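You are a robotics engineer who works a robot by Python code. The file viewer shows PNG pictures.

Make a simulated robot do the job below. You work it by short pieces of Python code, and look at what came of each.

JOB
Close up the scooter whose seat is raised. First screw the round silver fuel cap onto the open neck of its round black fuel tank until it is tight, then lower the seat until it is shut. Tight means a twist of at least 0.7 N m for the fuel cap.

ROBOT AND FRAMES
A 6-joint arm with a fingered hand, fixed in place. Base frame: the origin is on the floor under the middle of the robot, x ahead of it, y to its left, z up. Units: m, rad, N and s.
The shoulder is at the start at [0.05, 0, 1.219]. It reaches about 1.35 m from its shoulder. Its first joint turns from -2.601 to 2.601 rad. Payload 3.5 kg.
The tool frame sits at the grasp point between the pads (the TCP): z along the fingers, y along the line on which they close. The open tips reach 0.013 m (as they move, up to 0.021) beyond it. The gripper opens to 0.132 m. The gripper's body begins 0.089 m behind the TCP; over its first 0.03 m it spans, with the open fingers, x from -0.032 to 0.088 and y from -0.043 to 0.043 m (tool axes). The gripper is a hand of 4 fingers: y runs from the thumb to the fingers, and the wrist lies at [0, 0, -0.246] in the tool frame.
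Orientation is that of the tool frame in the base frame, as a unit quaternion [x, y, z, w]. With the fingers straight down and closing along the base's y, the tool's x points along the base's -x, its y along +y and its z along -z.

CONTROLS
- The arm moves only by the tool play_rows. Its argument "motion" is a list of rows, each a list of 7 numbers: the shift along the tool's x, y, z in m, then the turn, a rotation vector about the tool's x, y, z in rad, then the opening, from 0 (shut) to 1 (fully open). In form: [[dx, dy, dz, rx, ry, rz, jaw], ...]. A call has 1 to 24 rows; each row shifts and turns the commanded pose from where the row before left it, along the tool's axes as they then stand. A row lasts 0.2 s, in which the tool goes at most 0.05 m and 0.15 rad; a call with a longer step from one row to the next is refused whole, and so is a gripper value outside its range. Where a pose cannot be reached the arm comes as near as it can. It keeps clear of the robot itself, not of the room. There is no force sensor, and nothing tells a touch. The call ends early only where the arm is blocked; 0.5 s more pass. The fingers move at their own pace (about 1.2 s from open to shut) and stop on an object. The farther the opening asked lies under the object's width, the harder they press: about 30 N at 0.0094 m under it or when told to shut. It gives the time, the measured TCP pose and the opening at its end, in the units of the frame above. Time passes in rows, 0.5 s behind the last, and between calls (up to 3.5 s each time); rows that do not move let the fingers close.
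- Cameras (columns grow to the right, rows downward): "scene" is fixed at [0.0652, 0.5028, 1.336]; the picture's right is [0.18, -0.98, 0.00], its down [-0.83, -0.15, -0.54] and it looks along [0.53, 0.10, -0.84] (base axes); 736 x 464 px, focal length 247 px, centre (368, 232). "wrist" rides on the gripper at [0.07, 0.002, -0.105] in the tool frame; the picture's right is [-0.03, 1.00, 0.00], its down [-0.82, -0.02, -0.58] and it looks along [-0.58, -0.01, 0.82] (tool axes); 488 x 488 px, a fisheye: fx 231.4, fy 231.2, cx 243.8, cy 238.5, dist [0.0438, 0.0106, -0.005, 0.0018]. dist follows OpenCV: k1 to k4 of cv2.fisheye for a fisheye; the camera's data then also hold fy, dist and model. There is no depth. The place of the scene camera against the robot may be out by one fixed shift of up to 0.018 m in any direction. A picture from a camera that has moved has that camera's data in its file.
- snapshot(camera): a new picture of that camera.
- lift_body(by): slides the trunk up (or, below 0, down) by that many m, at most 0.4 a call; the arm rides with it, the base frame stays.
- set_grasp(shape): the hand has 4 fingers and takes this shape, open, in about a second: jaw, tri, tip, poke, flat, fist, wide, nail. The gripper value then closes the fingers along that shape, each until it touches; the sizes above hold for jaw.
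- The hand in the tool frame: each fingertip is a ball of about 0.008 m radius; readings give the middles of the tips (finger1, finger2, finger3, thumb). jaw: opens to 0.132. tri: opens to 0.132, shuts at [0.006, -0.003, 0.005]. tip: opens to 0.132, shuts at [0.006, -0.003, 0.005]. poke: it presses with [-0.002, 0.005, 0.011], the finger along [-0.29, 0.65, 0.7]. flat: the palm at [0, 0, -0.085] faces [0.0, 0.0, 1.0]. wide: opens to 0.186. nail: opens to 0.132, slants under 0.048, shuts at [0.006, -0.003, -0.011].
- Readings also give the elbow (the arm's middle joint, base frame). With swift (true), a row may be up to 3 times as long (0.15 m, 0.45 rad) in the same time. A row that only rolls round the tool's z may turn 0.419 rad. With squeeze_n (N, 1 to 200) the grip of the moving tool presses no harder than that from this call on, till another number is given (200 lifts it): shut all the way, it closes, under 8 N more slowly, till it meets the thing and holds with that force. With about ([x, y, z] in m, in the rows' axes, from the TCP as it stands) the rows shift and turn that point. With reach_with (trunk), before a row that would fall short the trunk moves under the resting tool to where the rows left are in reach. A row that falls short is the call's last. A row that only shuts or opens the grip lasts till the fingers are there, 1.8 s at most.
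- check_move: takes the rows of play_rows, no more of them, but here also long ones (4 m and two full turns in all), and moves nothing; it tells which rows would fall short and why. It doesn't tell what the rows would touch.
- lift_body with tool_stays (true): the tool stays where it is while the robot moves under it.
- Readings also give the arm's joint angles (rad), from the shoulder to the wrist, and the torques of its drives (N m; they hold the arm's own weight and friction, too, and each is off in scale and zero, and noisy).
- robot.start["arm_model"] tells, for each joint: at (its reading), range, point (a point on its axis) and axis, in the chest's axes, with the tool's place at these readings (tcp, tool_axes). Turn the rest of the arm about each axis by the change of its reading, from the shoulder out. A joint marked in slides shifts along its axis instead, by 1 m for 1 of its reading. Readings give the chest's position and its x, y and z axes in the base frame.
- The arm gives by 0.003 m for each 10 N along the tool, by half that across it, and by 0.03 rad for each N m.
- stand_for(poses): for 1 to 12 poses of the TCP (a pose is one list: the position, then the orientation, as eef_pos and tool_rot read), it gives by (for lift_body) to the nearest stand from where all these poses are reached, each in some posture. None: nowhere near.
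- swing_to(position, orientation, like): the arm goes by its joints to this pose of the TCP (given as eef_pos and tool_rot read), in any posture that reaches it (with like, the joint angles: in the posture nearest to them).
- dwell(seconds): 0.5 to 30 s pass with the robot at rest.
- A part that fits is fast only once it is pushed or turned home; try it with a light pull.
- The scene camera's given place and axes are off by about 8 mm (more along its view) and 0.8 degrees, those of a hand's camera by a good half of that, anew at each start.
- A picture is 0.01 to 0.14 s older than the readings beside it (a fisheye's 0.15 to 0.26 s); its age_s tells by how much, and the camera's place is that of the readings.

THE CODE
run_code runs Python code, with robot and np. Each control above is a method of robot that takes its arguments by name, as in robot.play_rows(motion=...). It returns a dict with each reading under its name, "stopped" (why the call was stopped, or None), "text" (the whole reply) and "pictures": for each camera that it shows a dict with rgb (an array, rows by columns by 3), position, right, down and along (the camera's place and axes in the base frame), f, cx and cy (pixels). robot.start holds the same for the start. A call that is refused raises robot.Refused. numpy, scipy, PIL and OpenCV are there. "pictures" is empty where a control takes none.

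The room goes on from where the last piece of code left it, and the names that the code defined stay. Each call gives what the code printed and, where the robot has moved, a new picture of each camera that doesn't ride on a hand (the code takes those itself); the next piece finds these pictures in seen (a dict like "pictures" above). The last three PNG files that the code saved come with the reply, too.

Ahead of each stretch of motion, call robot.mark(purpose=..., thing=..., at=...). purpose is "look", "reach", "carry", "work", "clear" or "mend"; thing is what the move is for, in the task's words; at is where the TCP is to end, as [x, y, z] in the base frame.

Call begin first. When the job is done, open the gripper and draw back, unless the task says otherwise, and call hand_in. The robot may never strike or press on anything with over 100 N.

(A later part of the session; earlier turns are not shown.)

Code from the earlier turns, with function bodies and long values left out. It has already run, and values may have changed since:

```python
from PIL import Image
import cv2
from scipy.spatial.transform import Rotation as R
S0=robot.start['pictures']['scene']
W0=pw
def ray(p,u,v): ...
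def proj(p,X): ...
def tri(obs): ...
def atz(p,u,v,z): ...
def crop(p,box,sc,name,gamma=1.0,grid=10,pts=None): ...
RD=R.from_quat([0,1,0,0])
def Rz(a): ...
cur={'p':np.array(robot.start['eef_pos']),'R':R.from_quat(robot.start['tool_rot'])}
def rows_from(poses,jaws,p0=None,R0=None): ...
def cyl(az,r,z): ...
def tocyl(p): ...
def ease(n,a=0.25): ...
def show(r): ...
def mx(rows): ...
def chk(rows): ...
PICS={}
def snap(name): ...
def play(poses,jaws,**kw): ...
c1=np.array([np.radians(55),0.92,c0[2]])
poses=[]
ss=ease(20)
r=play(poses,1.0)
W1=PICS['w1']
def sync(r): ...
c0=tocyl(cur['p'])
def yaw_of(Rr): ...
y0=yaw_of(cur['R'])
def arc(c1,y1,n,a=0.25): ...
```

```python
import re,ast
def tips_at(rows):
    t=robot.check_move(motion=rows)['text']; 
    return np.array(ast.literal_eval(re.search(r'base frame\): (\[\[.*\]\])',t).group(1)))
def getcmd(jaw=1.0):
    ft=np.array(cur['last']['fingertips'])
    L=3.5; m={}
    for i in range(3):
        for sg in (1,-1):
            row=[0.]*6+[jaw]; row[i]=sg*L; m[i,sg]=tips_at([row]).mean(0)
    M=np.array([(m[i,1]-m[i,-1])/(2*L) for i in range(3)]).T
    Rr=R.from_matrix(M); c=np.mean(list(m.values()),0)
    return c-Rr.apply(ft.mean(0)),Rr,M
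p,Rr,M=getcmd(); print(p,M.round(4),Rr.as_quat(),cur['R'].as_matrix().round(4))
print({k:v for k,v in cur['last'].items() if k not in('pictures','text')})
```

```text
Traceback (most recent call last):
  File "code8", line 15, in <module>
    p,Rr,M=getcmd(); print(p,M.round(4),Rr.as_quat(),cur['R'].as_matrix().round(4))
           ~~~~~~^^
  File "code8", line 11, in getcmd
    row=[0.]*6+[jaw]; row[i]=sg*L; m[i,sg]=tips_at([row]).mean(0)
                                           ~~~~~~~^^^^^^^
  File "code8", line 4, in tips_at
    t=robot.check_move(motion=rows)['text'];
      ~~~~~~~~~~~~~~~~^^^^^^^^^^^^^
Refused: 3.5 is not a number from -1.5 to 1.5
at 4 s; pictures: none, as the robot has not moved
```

```python
def getcmd(jaw=1.0):
    ft=np.array(cur['last']['fingertips'])
    L=1.5; m={}
    for i in range(3):
        for sg in (1,-1):
            row=[0.]*6+[jaw]; row[i]=sg*L; m[i,sg]=tips_at([row]).mean(0)
    M=np.array([(m[i,1]-m[i,-1])/(2*L) for i in range(3)]).T
    Rr=R.from_matrix(M); c=np.mean(list(m.values()),0)
    return c-Rr.apply(ft.mean(0)),Rr,M
p,Rr,M=getcmd(); print(p,M.round(4),Rr.as_quat(),cur['R'].as_matrix().round(4))
print({k:v for k,v in cur['last'].items() if k not in('pictures','text')})
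```

```text
[0.6779568  0.66956824 0.97472501] [[-7.078e-01 -7.063e-01  0.000e+00]
 [-7.064e-01  7.078e-01 -1.000e-04]
 [ 0.000e+00  0.000e+00 -1.000e+00]] [-3.82207029e-01  9.24076721e-01 -1.92514629e-05 -7.96225796e-06] [[-7.099e-01 -7.043e-01  3.400e-03]
 [-7.043e-01  7.099e-01 -2.900e-03]
 [-3.000e-04 -4.500e-03 -1.000e+00]]
{'stopped': None, 'time_s': 3.5, 'eef_pos': [0.6767, 0.6683, 0.9727], 'tool_rot': [-0.381, 0.925, -0.002, 0.001], 'width': 0.1319, 'shape': 'jaw', 'fingertips': [[0.018, 0.0744, 0.0048], [-0.0186, 0.0735, 0.005], [-0.0177, -0.0732, 0.0048], [0.0179, -0.0736, 0.0043]], 'joint angles': [-0.819, 0.0, 0.194, 0.243, -0.005, -1.571, -1.532], 'joint torques': [0.27, 0.12, -0.21, -0.12, 0.08, 0.0, -0.07], 'elbow': [0.6048, 0.5968, 1.2213], 'out of reach, approached as far as the arm can': "row 16 (row 16: the arm can't take that pose from this posture; short by 0.042 m and 0.052 rad)", "joints allow a turn about the tool's z of": [4.538, -1.396], 'trunk travel left (down, up)': [-0.884, 0.086], 'chest position': [-0.0005, -0.0003, 1.2196], 'chest axes': [[1.0, 0.0001, 0.0], [-0.0001, 1.0, 0.0001], [0.0, -0.0001, 1.0]]}
at 4 s; pictures: scene
```

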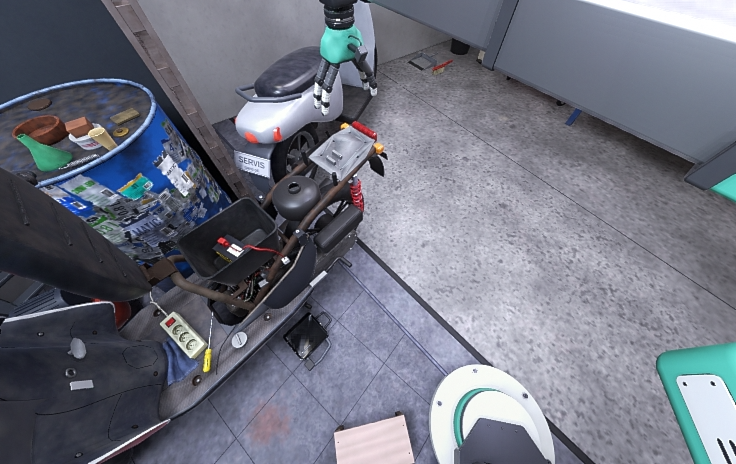

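```python
S1=seen['scene']; PICS['s1']=S1
def resync():
    p,Rr,M=getcmd(); cur['p']=p; cur['R']=Rr; return p,Rr
resync()
az=0.819; nrm=np.array([-np.sin(az),np.cos(az),0]); ad=np.array([np.cos(az),np.sin(az),0])
for u,v in ((497,70),(697,162),(690,180),(480,55)):
    o,d=ray(S1,u,v)
    out=[]
    for w in (0.03,0.05,0.08):
        t=(w-(o-[0.05,0,0])@nrm)/(d@nrm); X=o+t*d; out.append((round((X-[0.05,0,0])@ad,3),round(X[2]-1.22,3)))
    print(u,v,out)
crop(S1,(300,380,460,464),8,'a.png',0.8,20)
crop(S1,(280,0,420,130),8,'b.png',0.8,20)
for z in (0,.2,.3,.45): print(z,atz(S1,403,415,z),atz(S1,335,432,z),atz(S1,398,412,z))
```

```text
497 70 [(np.float64(0.537), np.float64(-0.021)), (np.float64(0.527), np.float64(-0.012)), (np.float64(0.511), np.float64(0.002))]
697 162 [(np.float64(0.344), np.float64(-0.019)), (np.float64(0.346), np.float64(-0.01)), (np.float64(0.35), np.float64(0.003))]
690 180 [(np.float64(0.336), np.float64(-0.033)), (np.float64(0.339), np.float64(-0.023)), (np.float64(0.343), np.float64(-0.008))]
480 55 [(np.float64(0.565), np.float64(-0.015)), (np.float64(0.552), np.float64(-0.006)), (np.float64(0.534), np.float64(0.007))]
0 [0.0047 0.3367 0.    ] [-0.1045  0.614   0.    ] [0.0114 0.3594 0.    ]
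0.2 [0.0138 0.3616 0.2   ] [-0.0791  0.5973  0.2   ] [0.0194 0.3808 0.2   ]
0.3 [0.0183 0.374  0.3   ] [-0.0664  0.589   0.3   ] [0.0235 0.3916 0.3   ]
0.45 [0.0251 0.3927 0.45  ] [-0.0474  0.5765  0.45  ] [0.0295 0.4077 0.45  ]
at 4 s; pictures: scene, a.png, b.png
```

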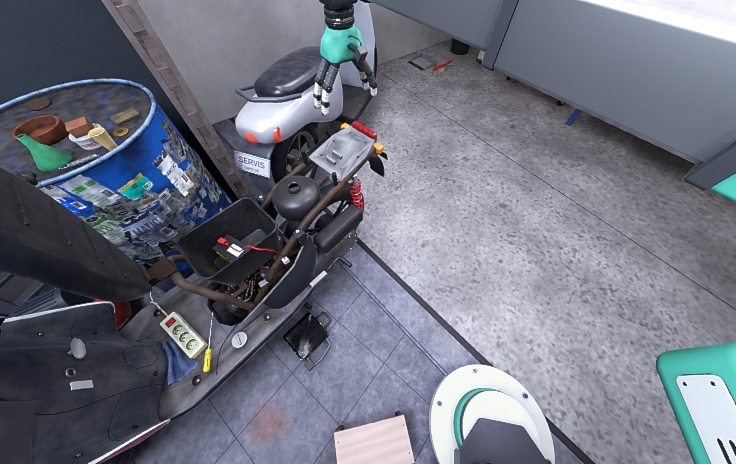

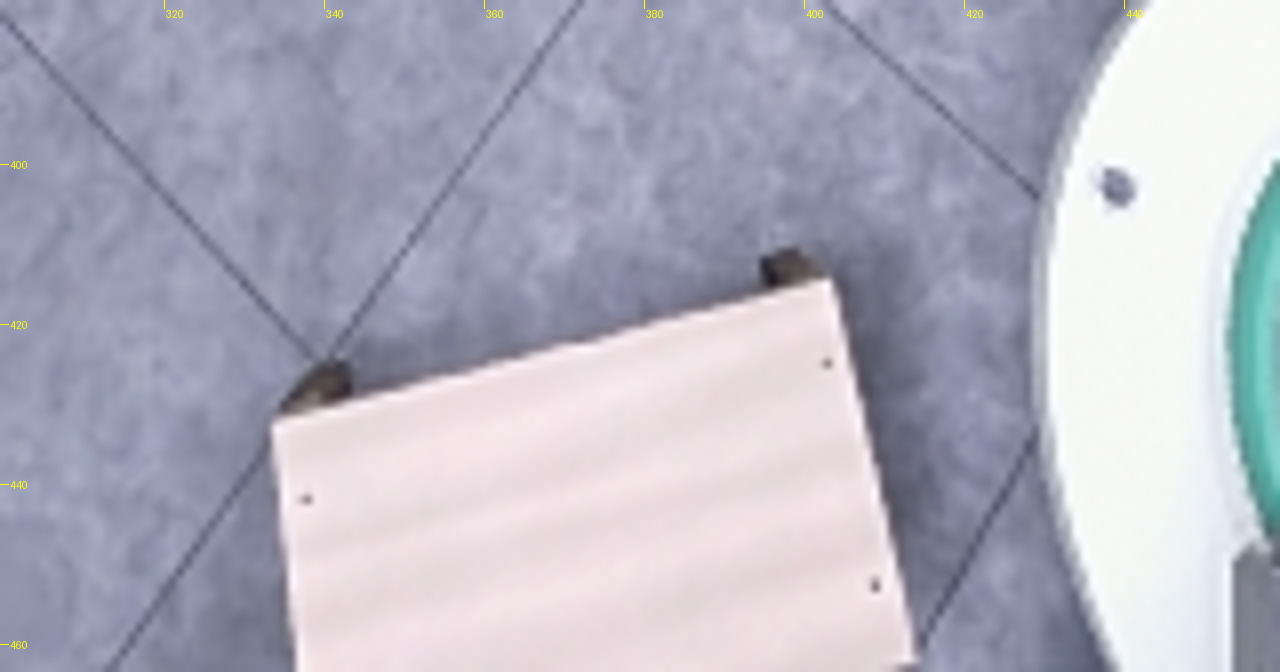

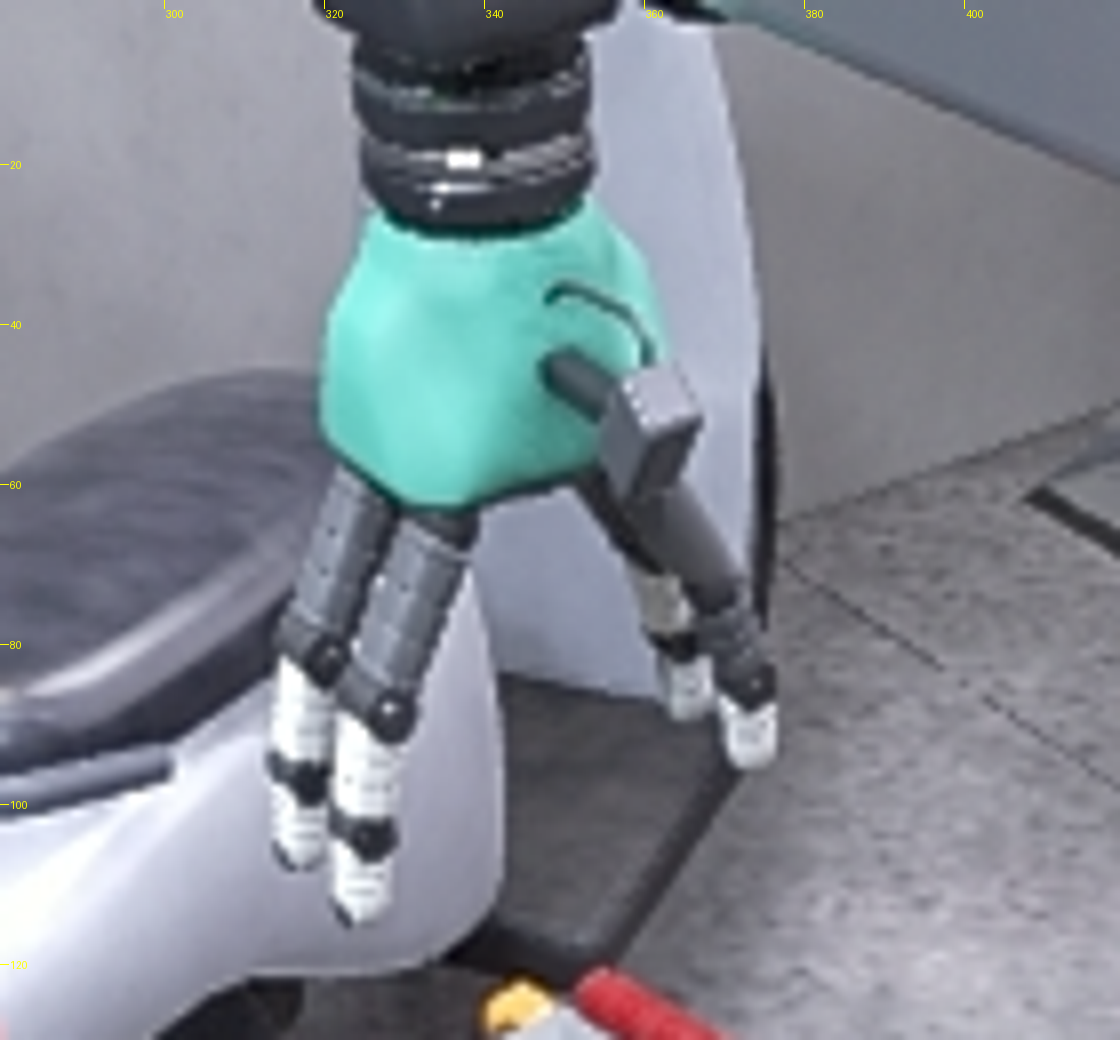

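```python
robot.mark(purpose='reach',thing='fuel cap',at=[0.139,1.014,0.33])
def lift(by):
    r=robot.lift_body(by=float(by)); show(r); cur['last']=r; print('cmd',resync()[0].round(4)); return r
lift(-0.17)
snap('w2')
ps=arc([np.radians(84.5),0.84,cur['p'][2]],np.radians(84.5),16)
rows=rows_from(ps,1.0); print(mx(rows)); chk(rows)
```

```text
{'stopped': None, 'time_s': 5.9, 'eef_pos': [0.6774, 0.6682, 0.8023], 'tool_rot': [-0.381, 0.925, -0.002, 0.0], 'width': 0.1319, 'joint angles': [-0.819, 0.0, 0.194, 0.243, -0.003, -1.571, -1.532], 'joint torques': [-0.09, 0.12, 0.12, 0.11, -0.02, -0.01, -0.02], 'chest position': [0.001, -0.0002, 1.049]}
cmd [0.6772 0.6684 0.8027]
(16, np.float64(0.0473), np.float64(0.0548))
every row is in reach
at 6 s; pictures: scene, w2.png
```

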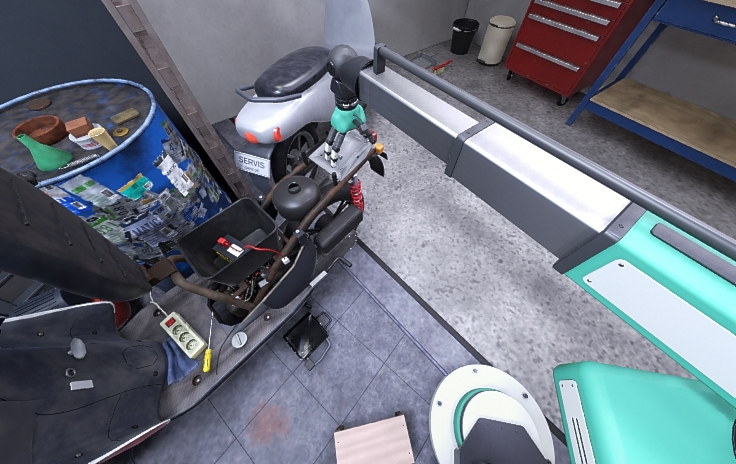

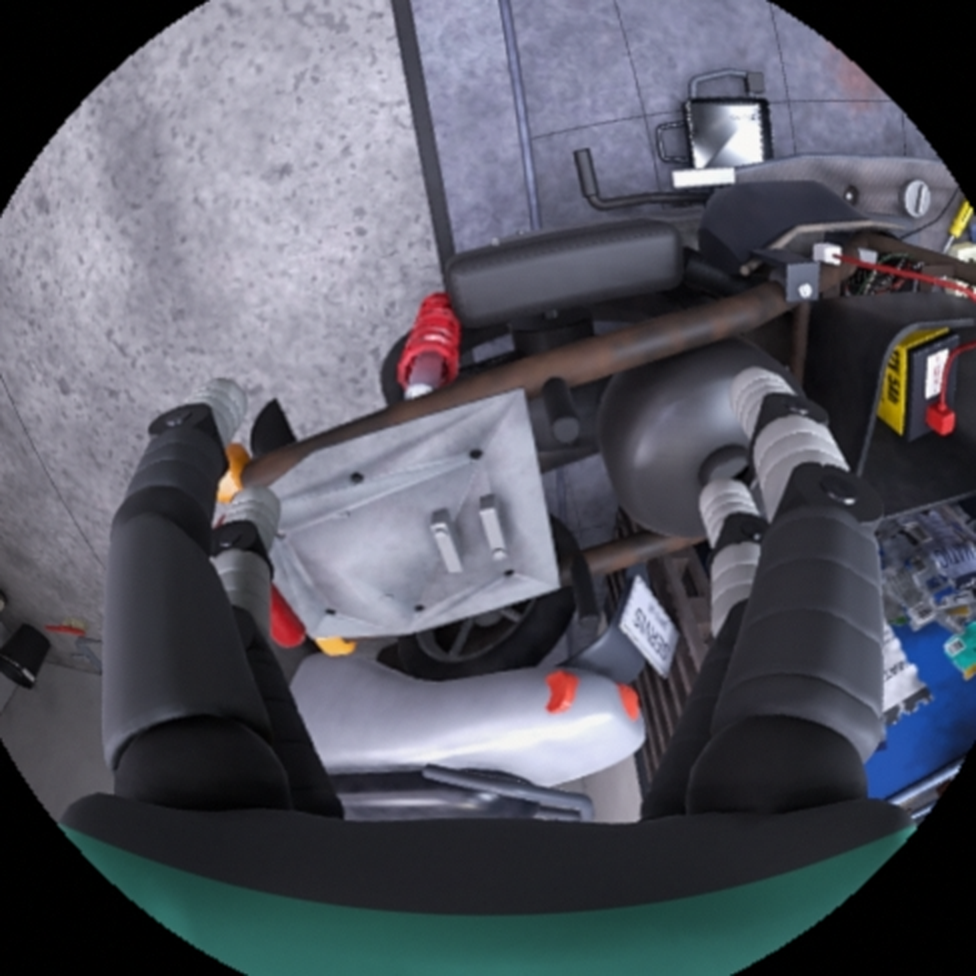

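```python
r=play(ps,1.0); snap('w3');
```

```text
{'stopped': None, 'time_s': 9.4, 'eef_pos': [0.13, 0.8358, 0.8025], 'tool_rot': [-0.673, 0.74, 0.001, 0.001], 'width': 0.1319, 'joint angles': [-1.475, 0.0, 0.159, 0.199, 0.0, -1.567, -1.573], 'joint torques': [0.62, 0.12, 0.13, 0.27, 0.08, -0.1, 0.0], 'chest position': [0.0011, -0.0001, 1.0494]}
err [-0.0005 -0.0003 -0.0002] [ 0.0028 -0.0001  0.0012]
at 9 s; pictures: scene, w3.png
```

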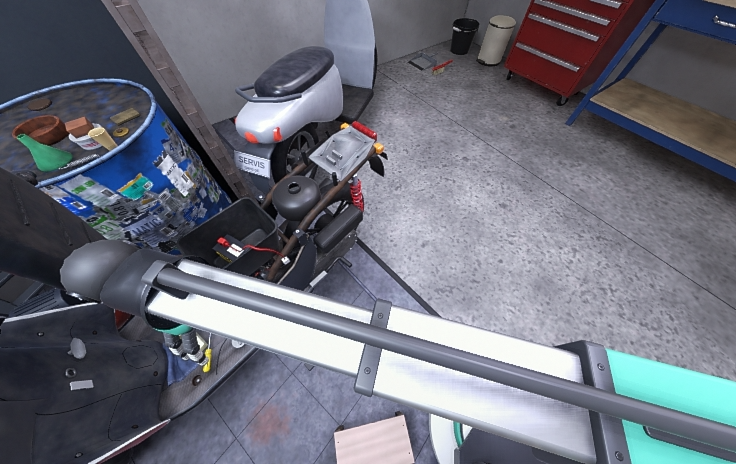

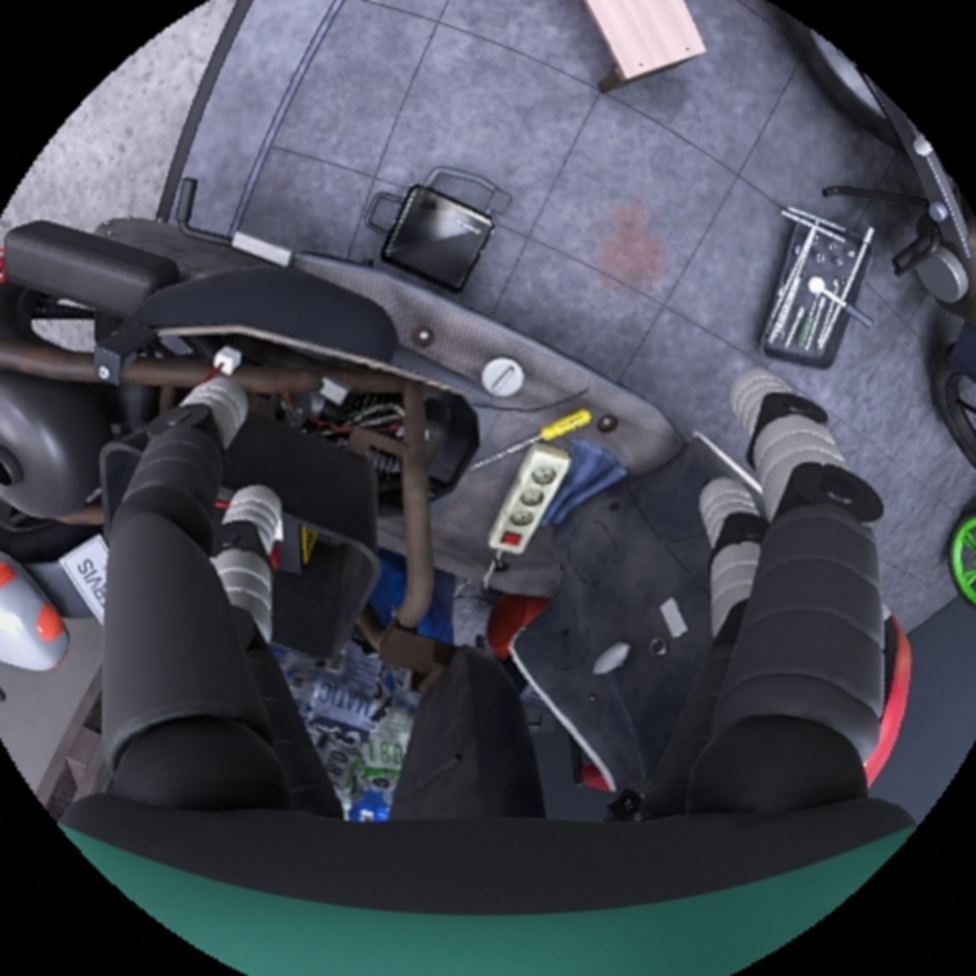

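```python
W2=PICS['w2'];W3=PICS['w3']
crop(W3,(195,150,325,240),9,'a.png',0.8)
crop(W3,(160,280,320,420),8,'b.png',0.5)
crop(W2,(370,60,488,180),9,'c.png',0.8)
print('cap',tri([(W1,425.4,93.3),(W2,458,99),(W3,251,188.5)]))
```

```text
cap (array([0.1332, 1.0224, 0.3154]), [0.0035, 0.0031, 0.0014])
at 9 s; pictures: a.png, b.png, c.png
```

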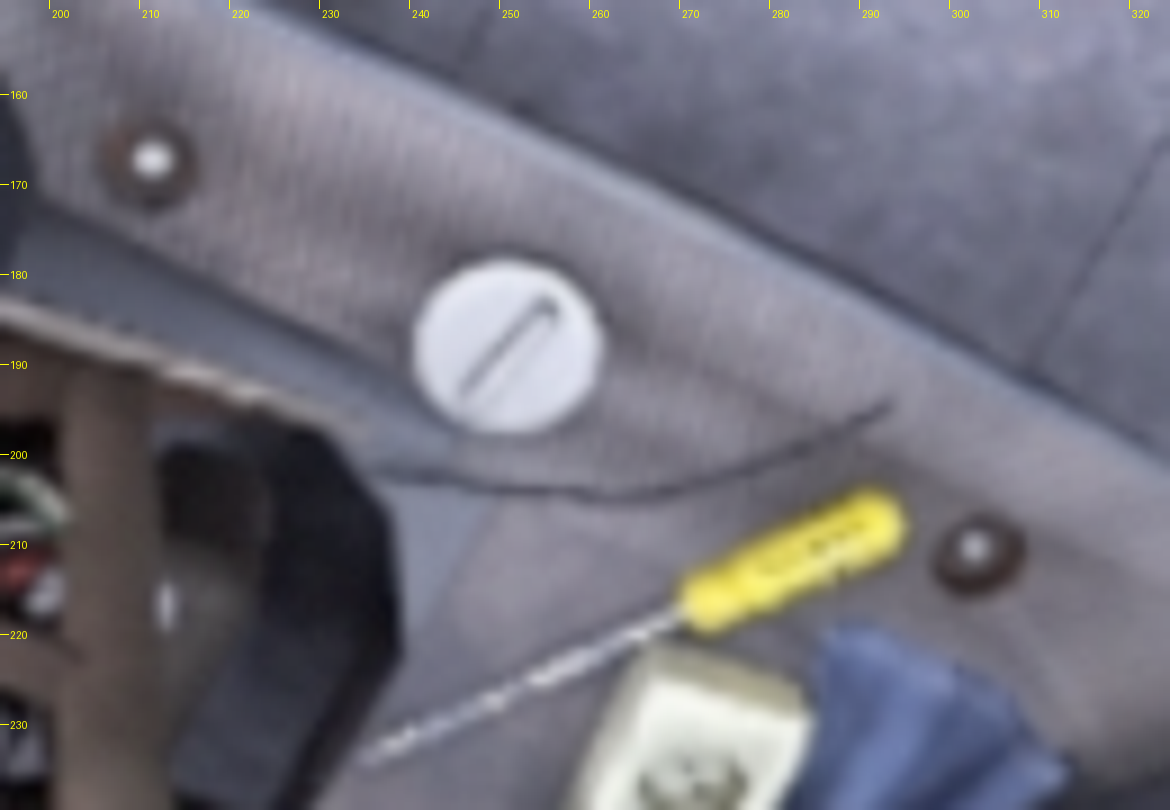

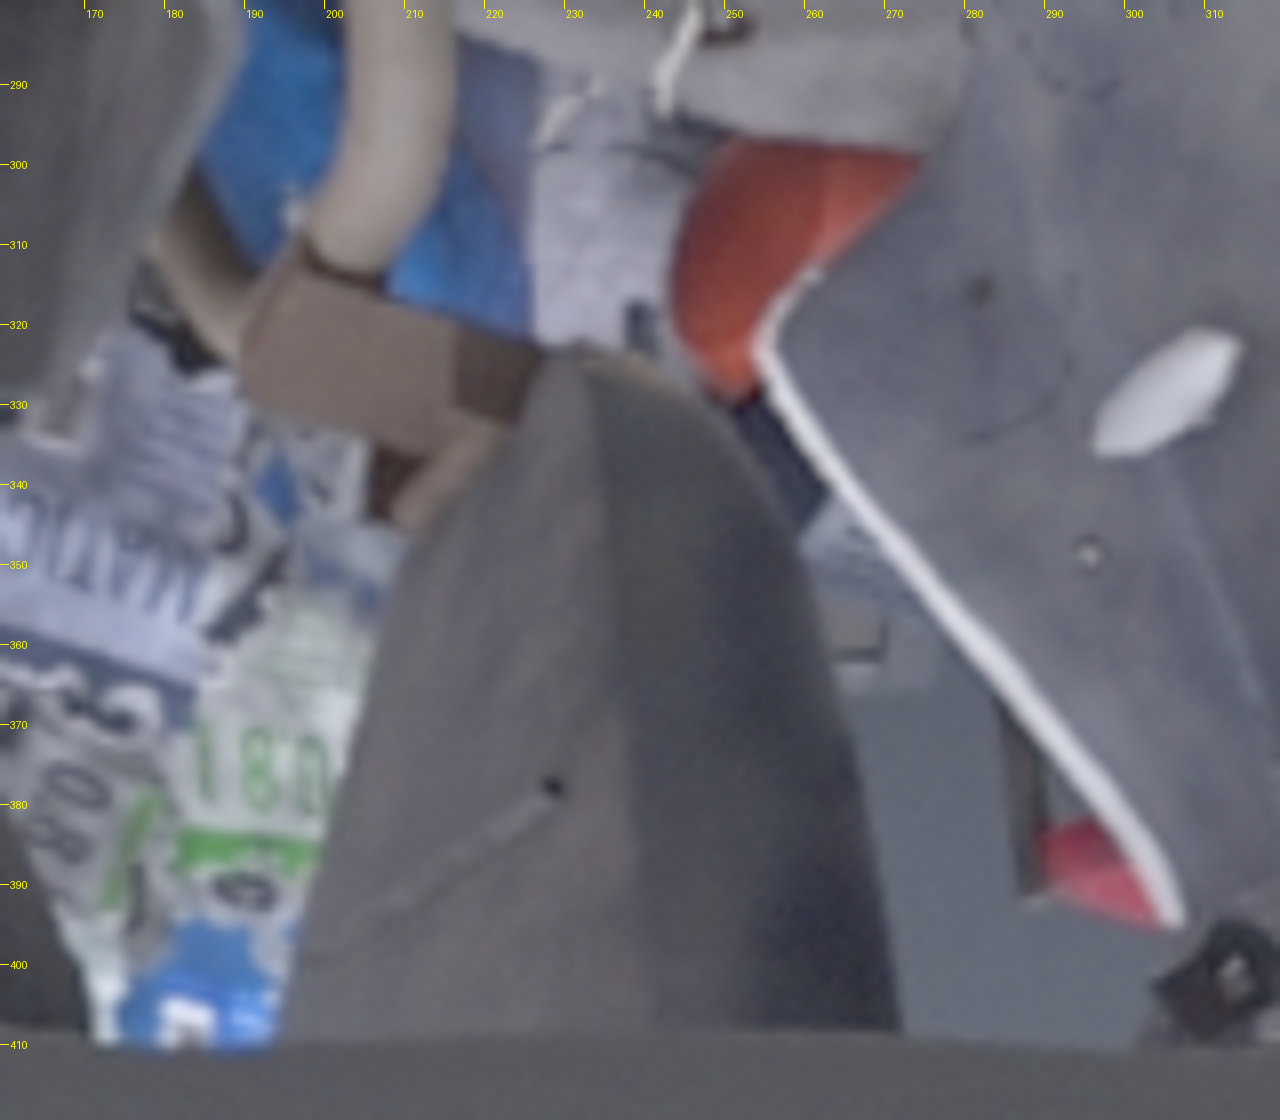

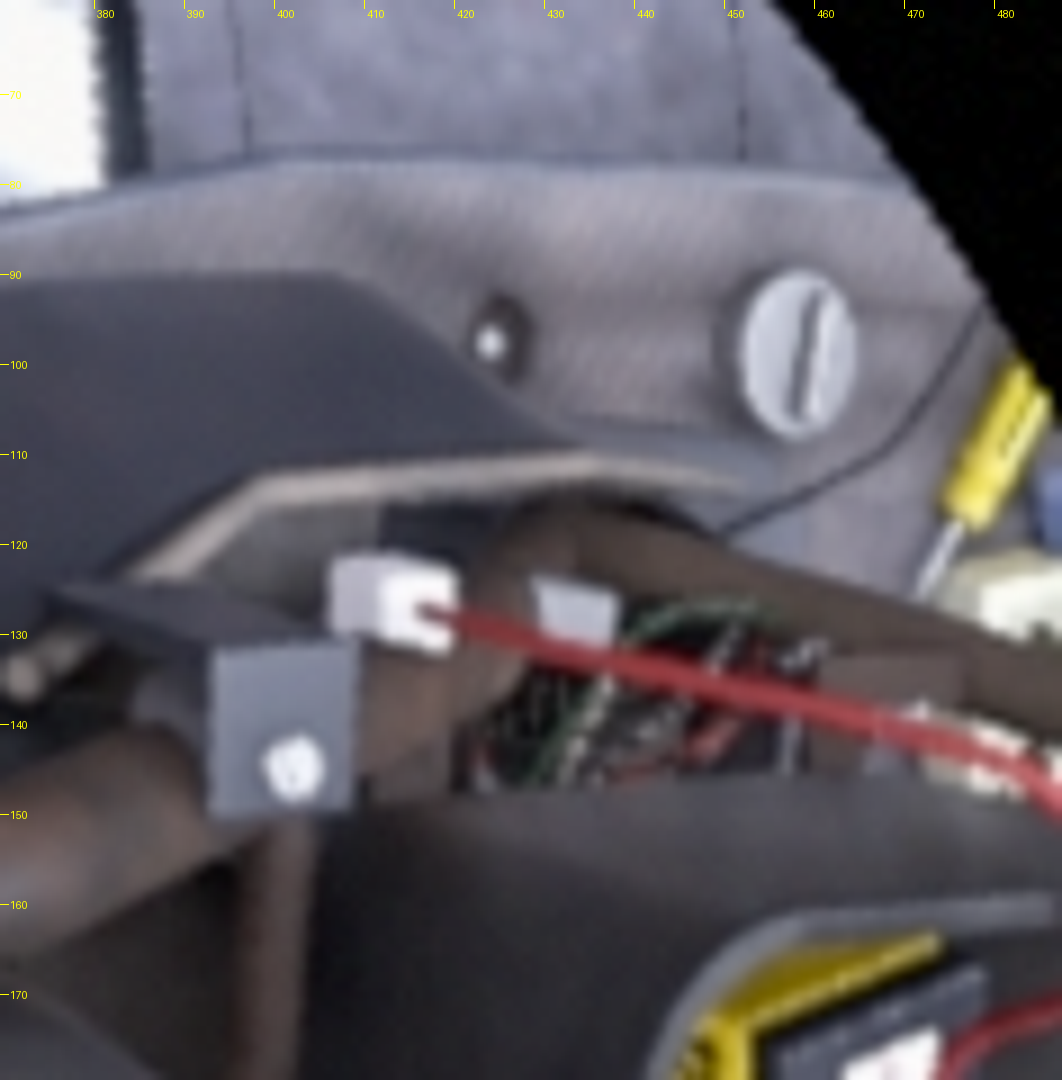

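```python
lift(-0.385); W4=snap('w4')
print(proj(W4,[0.133,1.022,0.315]))
```

```text
{'stopped': None, 'time_s': 14.2, 'eef_pos': [0.1304, 0.8356, 0.4178], 'tool_rot': [-0.673, 0.74, 0.001, 0.0], 'width': 0.1319, 'joint angles': [-1.475, 0.0, 0.159, 0.199, 0.002, -1.567, -1.573], 'joint torques': [0.14, 0.14, 0.23, 0.33, 0.0, -0.03, -0.03], 'chest position': [-0.0002, -0.0002, 0.6637]}
cmd [0.1309 0.8349 0.4177]
[[258.12993944 301.11507612]]
at 14 s; pictures: scene, w4.png
```

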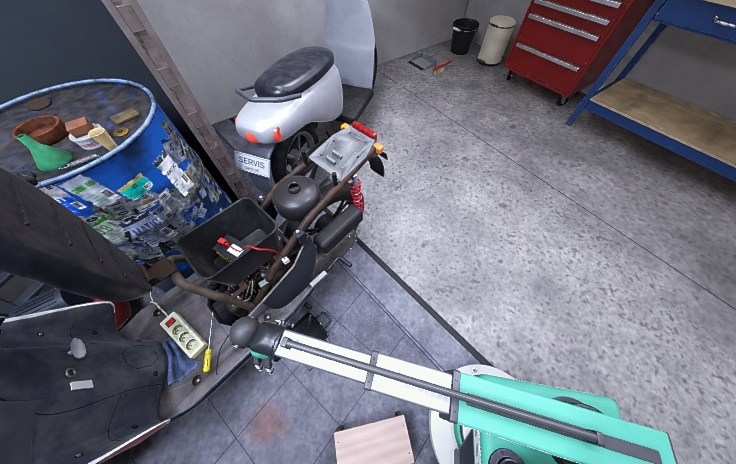

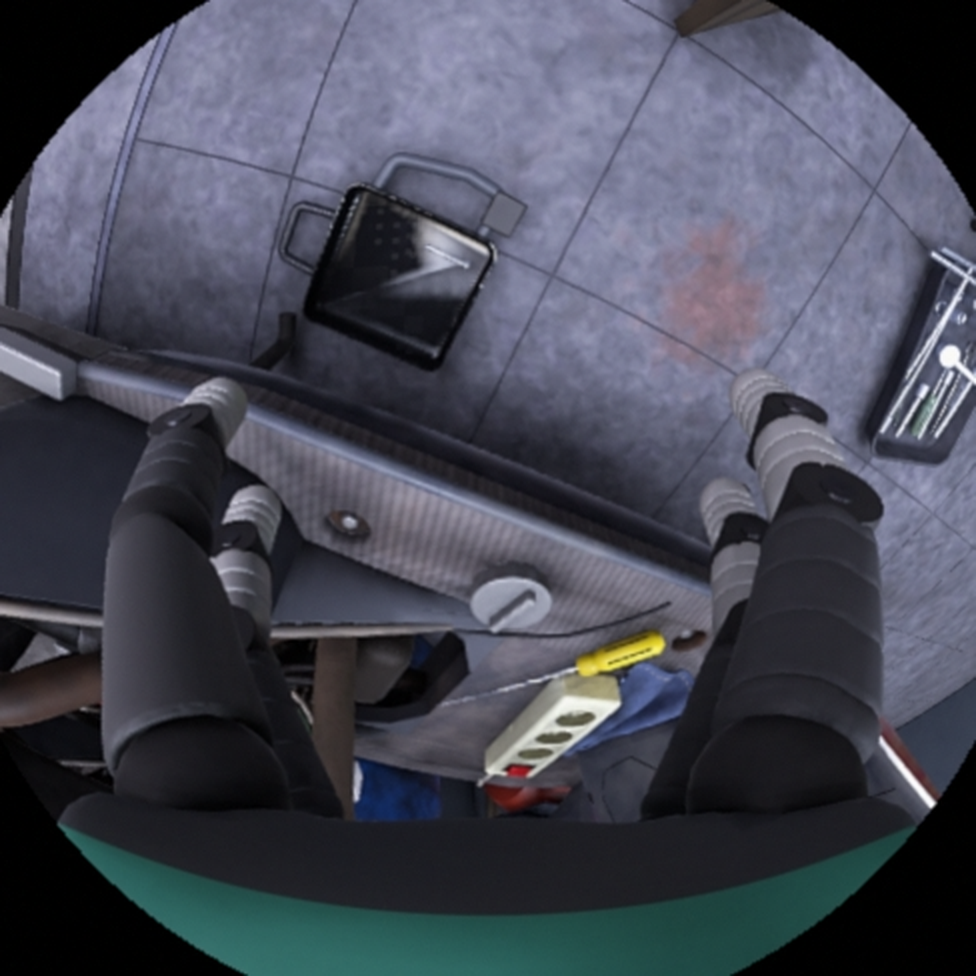

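```python
crop(W4,(220,270,295,330),16,'a.png',0.8)
crop(W4,(120,220,370,400),5,'b.png',0.7)
```

```text
at 14 s; pictures: a.png, b.png
```

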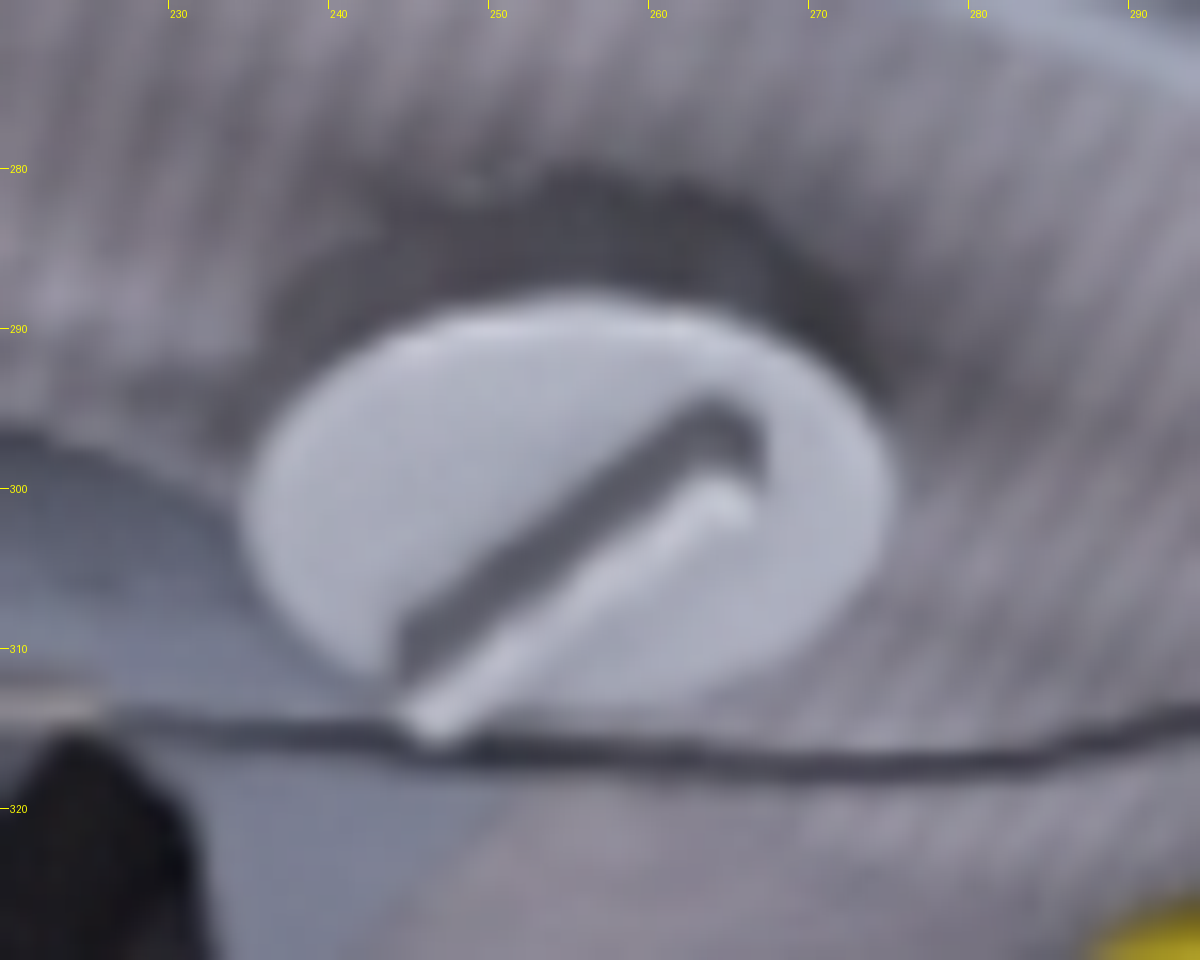

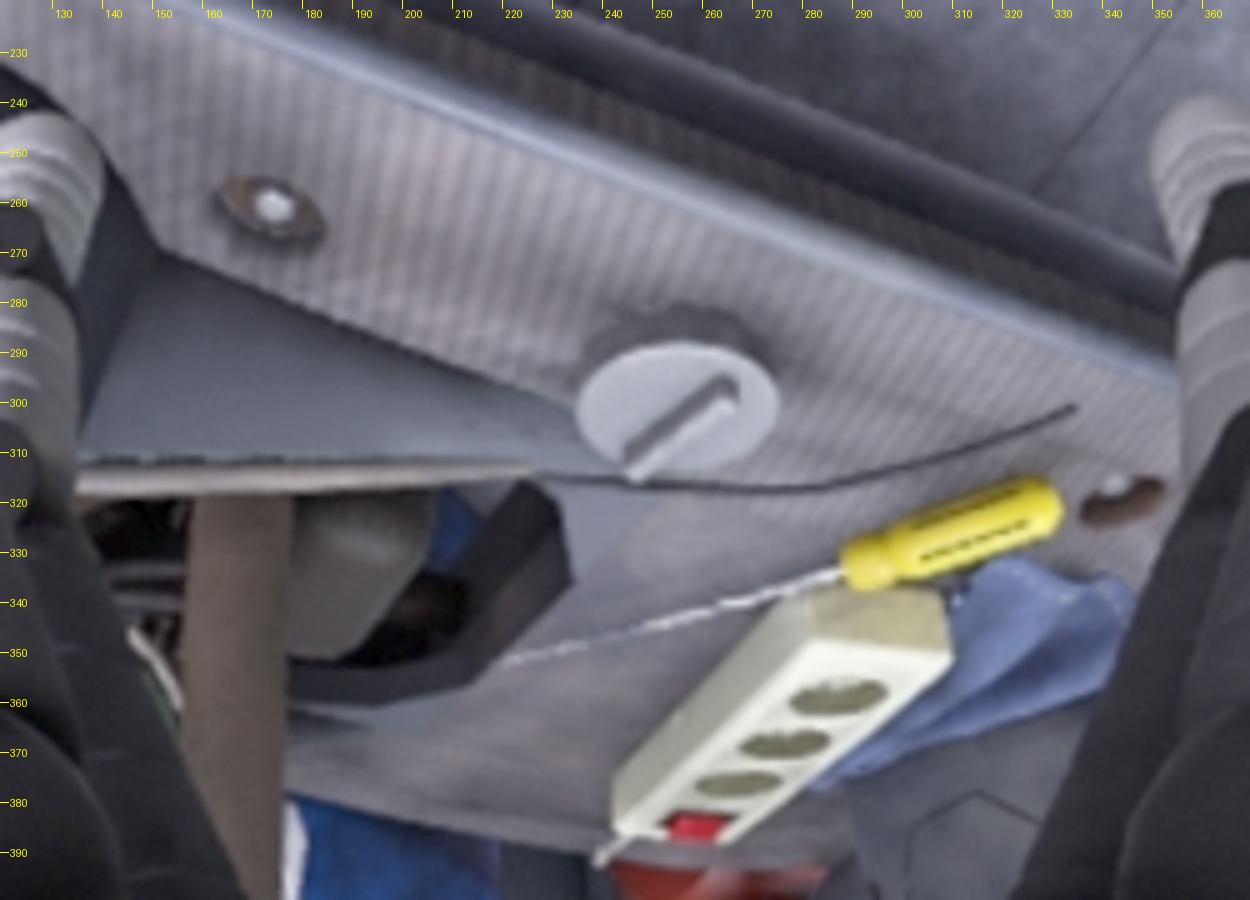

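```python
from scipy.optimize import least_squares
from scipy import ndimage as ndi
PICS['w0']=W0; PICS['s0']=S0
def gray(p): return cv2.cvtColor(p['rgb'],cv2.COLOR_RGB2GRAY).astype(np.float32)
def adj(p,x):
    # x: 3 shift + 3 rot, in camera axes
    M=np.array([p['right'],p['down'],p['along']]).T; M=R.from_matrix(M).as_matrix()
    q=dict(p); q['position']=np.array(p['position'])+M@x[:3]; M2=M@R.from_rotvec(x[3:6]).as_matrix()
    q['right'],q['down'],q['along']=M2.T; return q
CAL={'w':np.zeros(6),'s':np.zeros(6)}
def cam(n): return adj(PICS[n],CAL[n[0]])
def ortho(p,x0,x1,y0,y1,z,res):
    xs=np.arange(x0,x1,res);ys=np.arange(y1,y0,-res);X,Y=np.meshgrid(xs,ys)
    uv=proj(p,np.c_[X.ravel(),Y.ravel(),np.full(X.size,z)]).astype(np.float32)
    return cv2.remap(p['rgb'],uv[:,0].reshape(X.shape),uv[:,1].reshape(X.shape),cv2.INTER_CUBIC)
ims=[ortho(cam(n),-0.5,1.3,0.0,1.3,0,0.003) for n in ('s0','w0','w1','w2','w3','w4')]
Image.fromarray(np.vstack([np.hstack(ims[:3]),np.hstack(ims[3:])])).save('a.png')
```

```text
at 14 s; pictures: a.png
```

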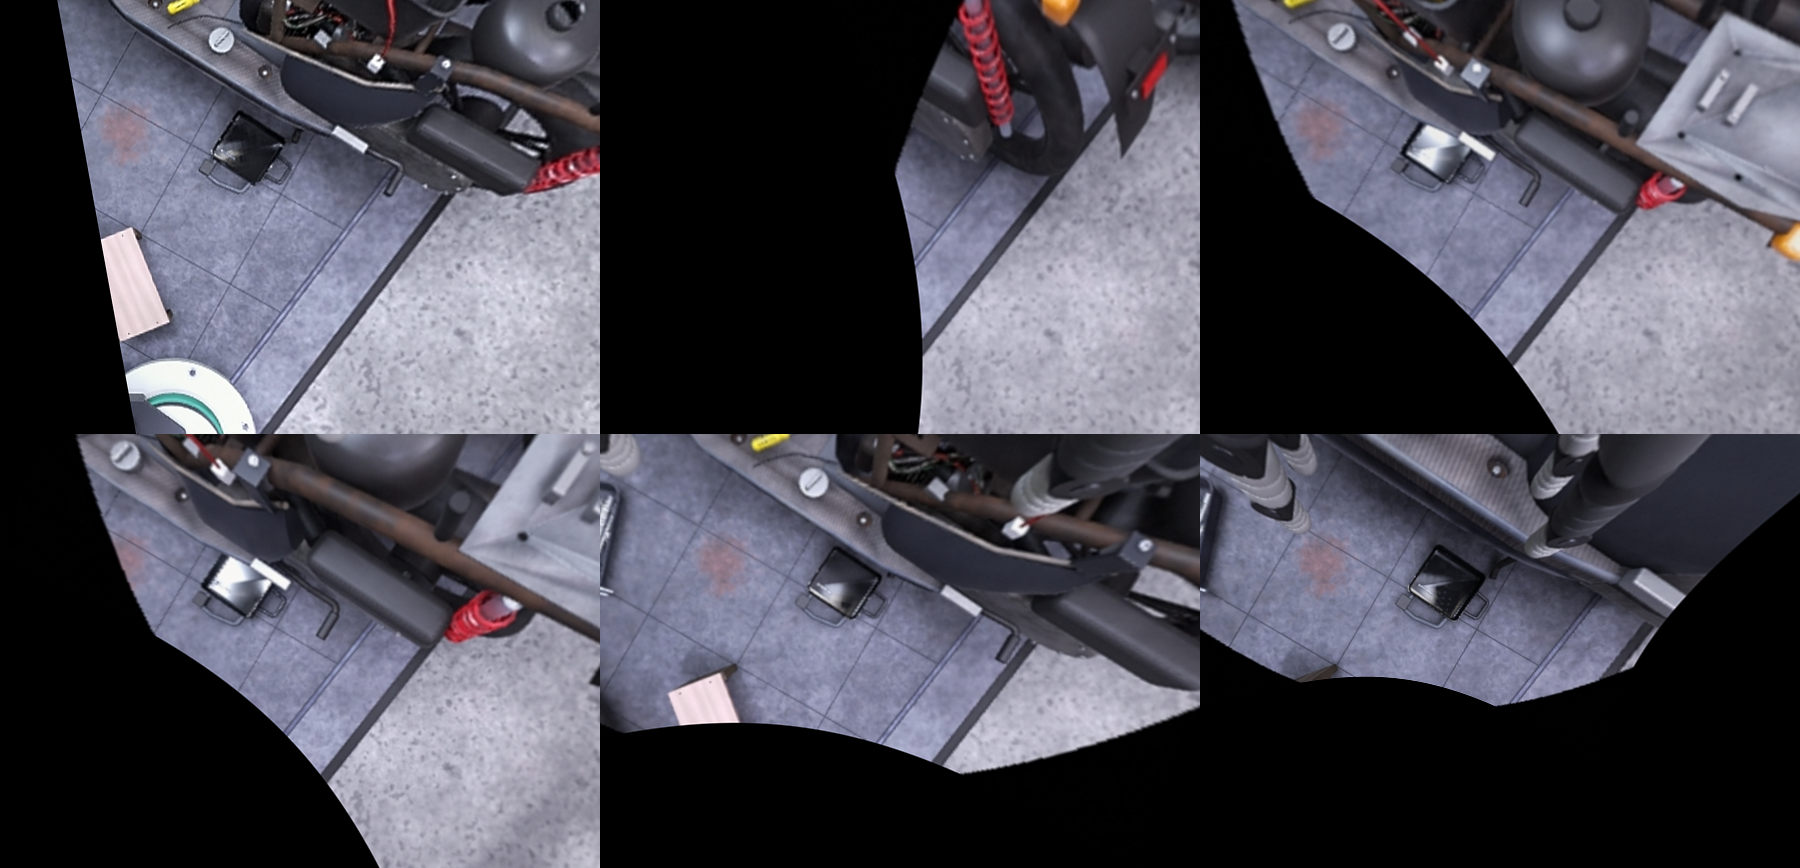

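```python
def hp(im):
    g=cv2.cvtColor(im,cv2.COLOR_RGB2GRAY).astype(np.float32)
    return ndi.gaussian_filter(g,1.0)-ndi.gaussian_filter(g,5), g>3
def match_plane(names,x0,x1,y0,y1,z,res,half=16,srch=12,step=20,thr=0.72):
    cams={n:cam(n) for n in names}
    O={n:hp(ortho(cams[n],x0,x1,y0,y1,z,res)) for n in names}
    H,Wd=O[names[0]][0].shape; tracks=[]; m=half+srch
    for i in range(m,H-m,step):
        for j in range(m,Wd-m,step):
            ok=[n for n in names if O[n][1][i-m:i+m+1,j-m:j+m+1].all()]
            best=None
            for ref in ok[:3]:
                T=O[ref][0][i-half:i+half+1,j-half:j+half+1]
                gy,gx=np.gradient(T); ev=np.linalg.eigvalsh([[(gx*gx).sum(),(gx*gy).sum()],[(gx*gy).sum(),(gy*gy).sum()]])
                if ev[0]<0.35*ev[1]: continue
                tr={ref:proj(cams[ref],[x0+j*res,y1-i*res,z])[0]}
                for n in ok:
                    if n==ref: continue
                    C=cv2.matchTemplate(O[n][0][i-m:i+m+1,j-m:j+m+1],T,cv2.TM_CCOEFF_NORMED)
                    a,b=np.unravel_index(C.argmax(),C.shape)
                    if C[a,b]<thr or min(a,b)<1 or max(a,b)>2*srch-1: continue
                    da=.5*(C[a-1,b]-C[a+1,b])/(C[a-1,b]-2*C[a,b]+C[a+1,b]); db=.5*(C[a,b-1]-C[a,b+1])/(C[a,b-1]-2*C[a,b]+C[a,b+1])
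                    tr[n]=proj(cams[n],[x0+(j+b-srch+db)*res,y1-(i+a-srch+da)*res,z])[0]
                if len(tr)>=2 and (best is None or len(tr)>len(best)): best=tr
            if best: tracks.append(best)
    return tracks
FT=match_plane(['w4','w3','w2','w1','w0','s0'],-0.6,2.2,-0.8,1.3,0,0.004,step=24)
print(len(FT),{n:sum(n in t for t in FT) for n in PICS})
MAN={'boltA':{'s0':(267.5,317),'w1':(394.3,93.5),'w2':(424,97.5),'w3':(211.4,167.2),'w4':(174.3,260.7)},
'boltB':{'s0':(197,380),'w1':(456,93.6),'w3':(302.8,210.4)},
'cap':{'s0':(238.9,339.3),'w1':(425.4,93.3),'w2':(458.3,98.7),'w3':(251,188),'w4':(255,301.2)},
'boltL':{'s0':(297.7,231),'w1':(361.3,126.5),'w2':(402.2,144.8),'w3':(52,186)},
'neck':{'s0':(293.6,186),'w1':(332.7,192.3)},
}
from scipy.sparse import lil_matrix
def BA(tracks,extra=None):
    names=sorted({n for t in tracks for n in t}); wn=[n for n in names if n[0]=='w']
    X0=np.array([tri([(cam(n),*uv) for n,uv in t.items()])[0] for t in tracks])
    idx={n:np.array([i for i,t in enumerate(tracks) if n in t]) for n in names}
    uvs={n:np.array([tracks[i][n] for i in idx[n]]) for n in names}
    nc=12+6*len(wn)
    def cams(x):
        return {n:(adj(adj(PICS[n],x[:6]),x[12+6*wn.index(n):18+6*wn.index(n)]) if n[0]=='w' else adj(PICS[n],x[6:12])) for n in names}
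    sig=np.r_[[.003]*3,[.006]*3,[.012]*3,[.012]*3,([.0005]*3+[.001]*3)*len(wn)]
    def f(x):
        X=x[nc:].reshape(-1,3); C=cams(x)
        return np.concatenate([x[:nc]/sig*0.5]+[((proj(C[n],X[idx[n]])-uvs[n])/0.6).ravel() for n in names])
    x0=np.r_[CAL['w'],CAL['s'],np.zeros(6*len(wn)),X0.ravel()]
    Sp=lil_matrix((len(f(x0)),len(x0)));Sp[:,:nc]=1;k=nc
    for n in names:
        for i in idx[n]: Sp[k:k+2,nc+3*i:nc+3*i+3]=1;k+=2
    s=least_squares(f,x0,jac_sparsity=Sp,loss='soft_l1',x_scale='jac',max_nfev=60,tr_options={'atol':1e-10,'btol':1e-10})
    return s.x,s.x[nc:].reshape(-1,3),cams(s.x),s.fun[nc:]*0.6
def good(t):
    X,e=tri([(cam(n),*uv) for n,uv in t.items()]); return abs(X[2])<0.12 and set(t)!={'w1','w2'} and set(t)!={'w3','w4'}
FT=[t for t in FT if good(t)]
x,X,C,res=BA(list(MAN.values())+FT)
print(x[:12].round(4),np.median(abs(res)),np.percentile(abs(res),95))
for k,v in zip(MAN,X): print(k,v.round(4))
F=X[len(MAN):]; print(np.median(F[F[:,0]>0.9,2]),np.median(F[F[:,0]<0.5,2]))
print(x[12:42].reshape(-1,6).round(4))
```

```text
177 {'w1': 120, 's1': 0, 'w2': 89, 'w3': 30, 'w4': 18, 'w0': 139, 's0': 106}
[ 0.0009  0.0009 -0.0002  0.      0.0002 -0.0033 -0.0072  0.0085  0.0103
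 -0.0086  0.0073  0.0148] 0.022316988709604857 0.12640813024034966
boltA [0.2358 0.9523 0.2962]
boltB [-0.0147  1.1168  0.2975]
cap [0.1349 1.0182 0.319 ]
boltL [0.4903 0.8405 0.577 ]
neck [0.6358 0.8825 0.6478]
0.0008764149007281245 0.004781677045143977
[[ 0.0002  0.0001 -0.     -0.0001  0.0012 -0.0003]
 [-0.0009 -0.0005  0.0007 -0.0004 -0.002   0.    ]
 [ 0.0004  0.0006 -0.0015  0.0002  0.001  -0.0025]
 [-0.0004 -0.0001 -0.      0.0007 -0.0019  0.003 ]
 [ 0.0007  0.      0.0003 -0.0004  0.001   0.0001]]
at 14 s; pictures: none, as the robot has not moved
```

```python
CAL['w']=x[:6].copy();CAL['s']=x[6:12].copy()
def T(**k): return tri([(C.get(n) or cam(n),*uv) for n,uv in k.items()])
print('seat nose',T(s0=(150,289),w3=(232,323)))
print('seat rib end',T(s0=(125,275),w3=(228.5,378)))
print('plate corners',T(s0=(177,270.5),w3=(197,311)),T(s0=(164,257.5),w3=(189,328)))
print('hinge ends',T(s0=(148,278),w3=(223,332)),T(s0=(140,266),w3=(209,346)))
for n,pts in (('w4',[(234.5,301),(275.3,300.5),(255,287.7),(255,313.8),(255,280),(265,300.8),(246.5,314.5)]),('w3',[(240.3,188),(261.5,188),(251,178.3),(251,197.7)])):
    print(n,[atz(C[n],u,v,0.319)[:2] for u,v in pts])
def circ(c,r,z=None,n=48):
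    a=np.linspace(0,2*np.pi,n,endpoint=False); return np.c_[c[0]+r*np.cos(a),c[1]+r*np.sin(a),np.full(n,c[2] if z is None else z)]
cp=X[2].copy()
crop(C['w4'],(220,270,295,330),16,'a.png',0.8,pts=proj(C['w4'],np.r_[circ(cp,0.0285),circ(cp,0.0285,0.303),circ(cp,0.025,0.300)]))
ims=[ortho(C[n],0.0,0.32,0.88,1.2,0.305,0.0006) for n in ('s0','w3','w4')]
Image.fromarray(np.hstack(ims)).save('b.png')
```

```text
seat nose (array([0.1963, 1.1696, 0.6356]), [0.0009, 0.0009])
seat rib end (array([0.1893, 1.1155, 0.7754]), [0.002, 0.002])
plate corners (array([0.2645, 1.1362, 0.6245]), [0.0015, 0.0015]) (array([0.3   , 1.2016, 0.6238]), [0.0001, 0.0001])
hinge ends (array([0.2208, 1.1875, 0.6452]), [0.0037, 0.0037]) (array([0.2506, 1.2134, 0.6646]), [0.001, 0.001])
w4 [array([0.163 , 1.0146]), array([0.107 , 1.0208]), array([0.1327, 0.9906]), array([0.1375, 1.0481]), array([0.1314, 0.9762]), array([0.1212, 1.0194]), array([0.1501, 1.0483])]
w3 [array([0.163 , 1.0146]), array([0.1053, 1.0212]), array([0.1309, 0.9897]), array([0.137 , 1.0474])]
at 14 s; pictures: a.png, b.png
```

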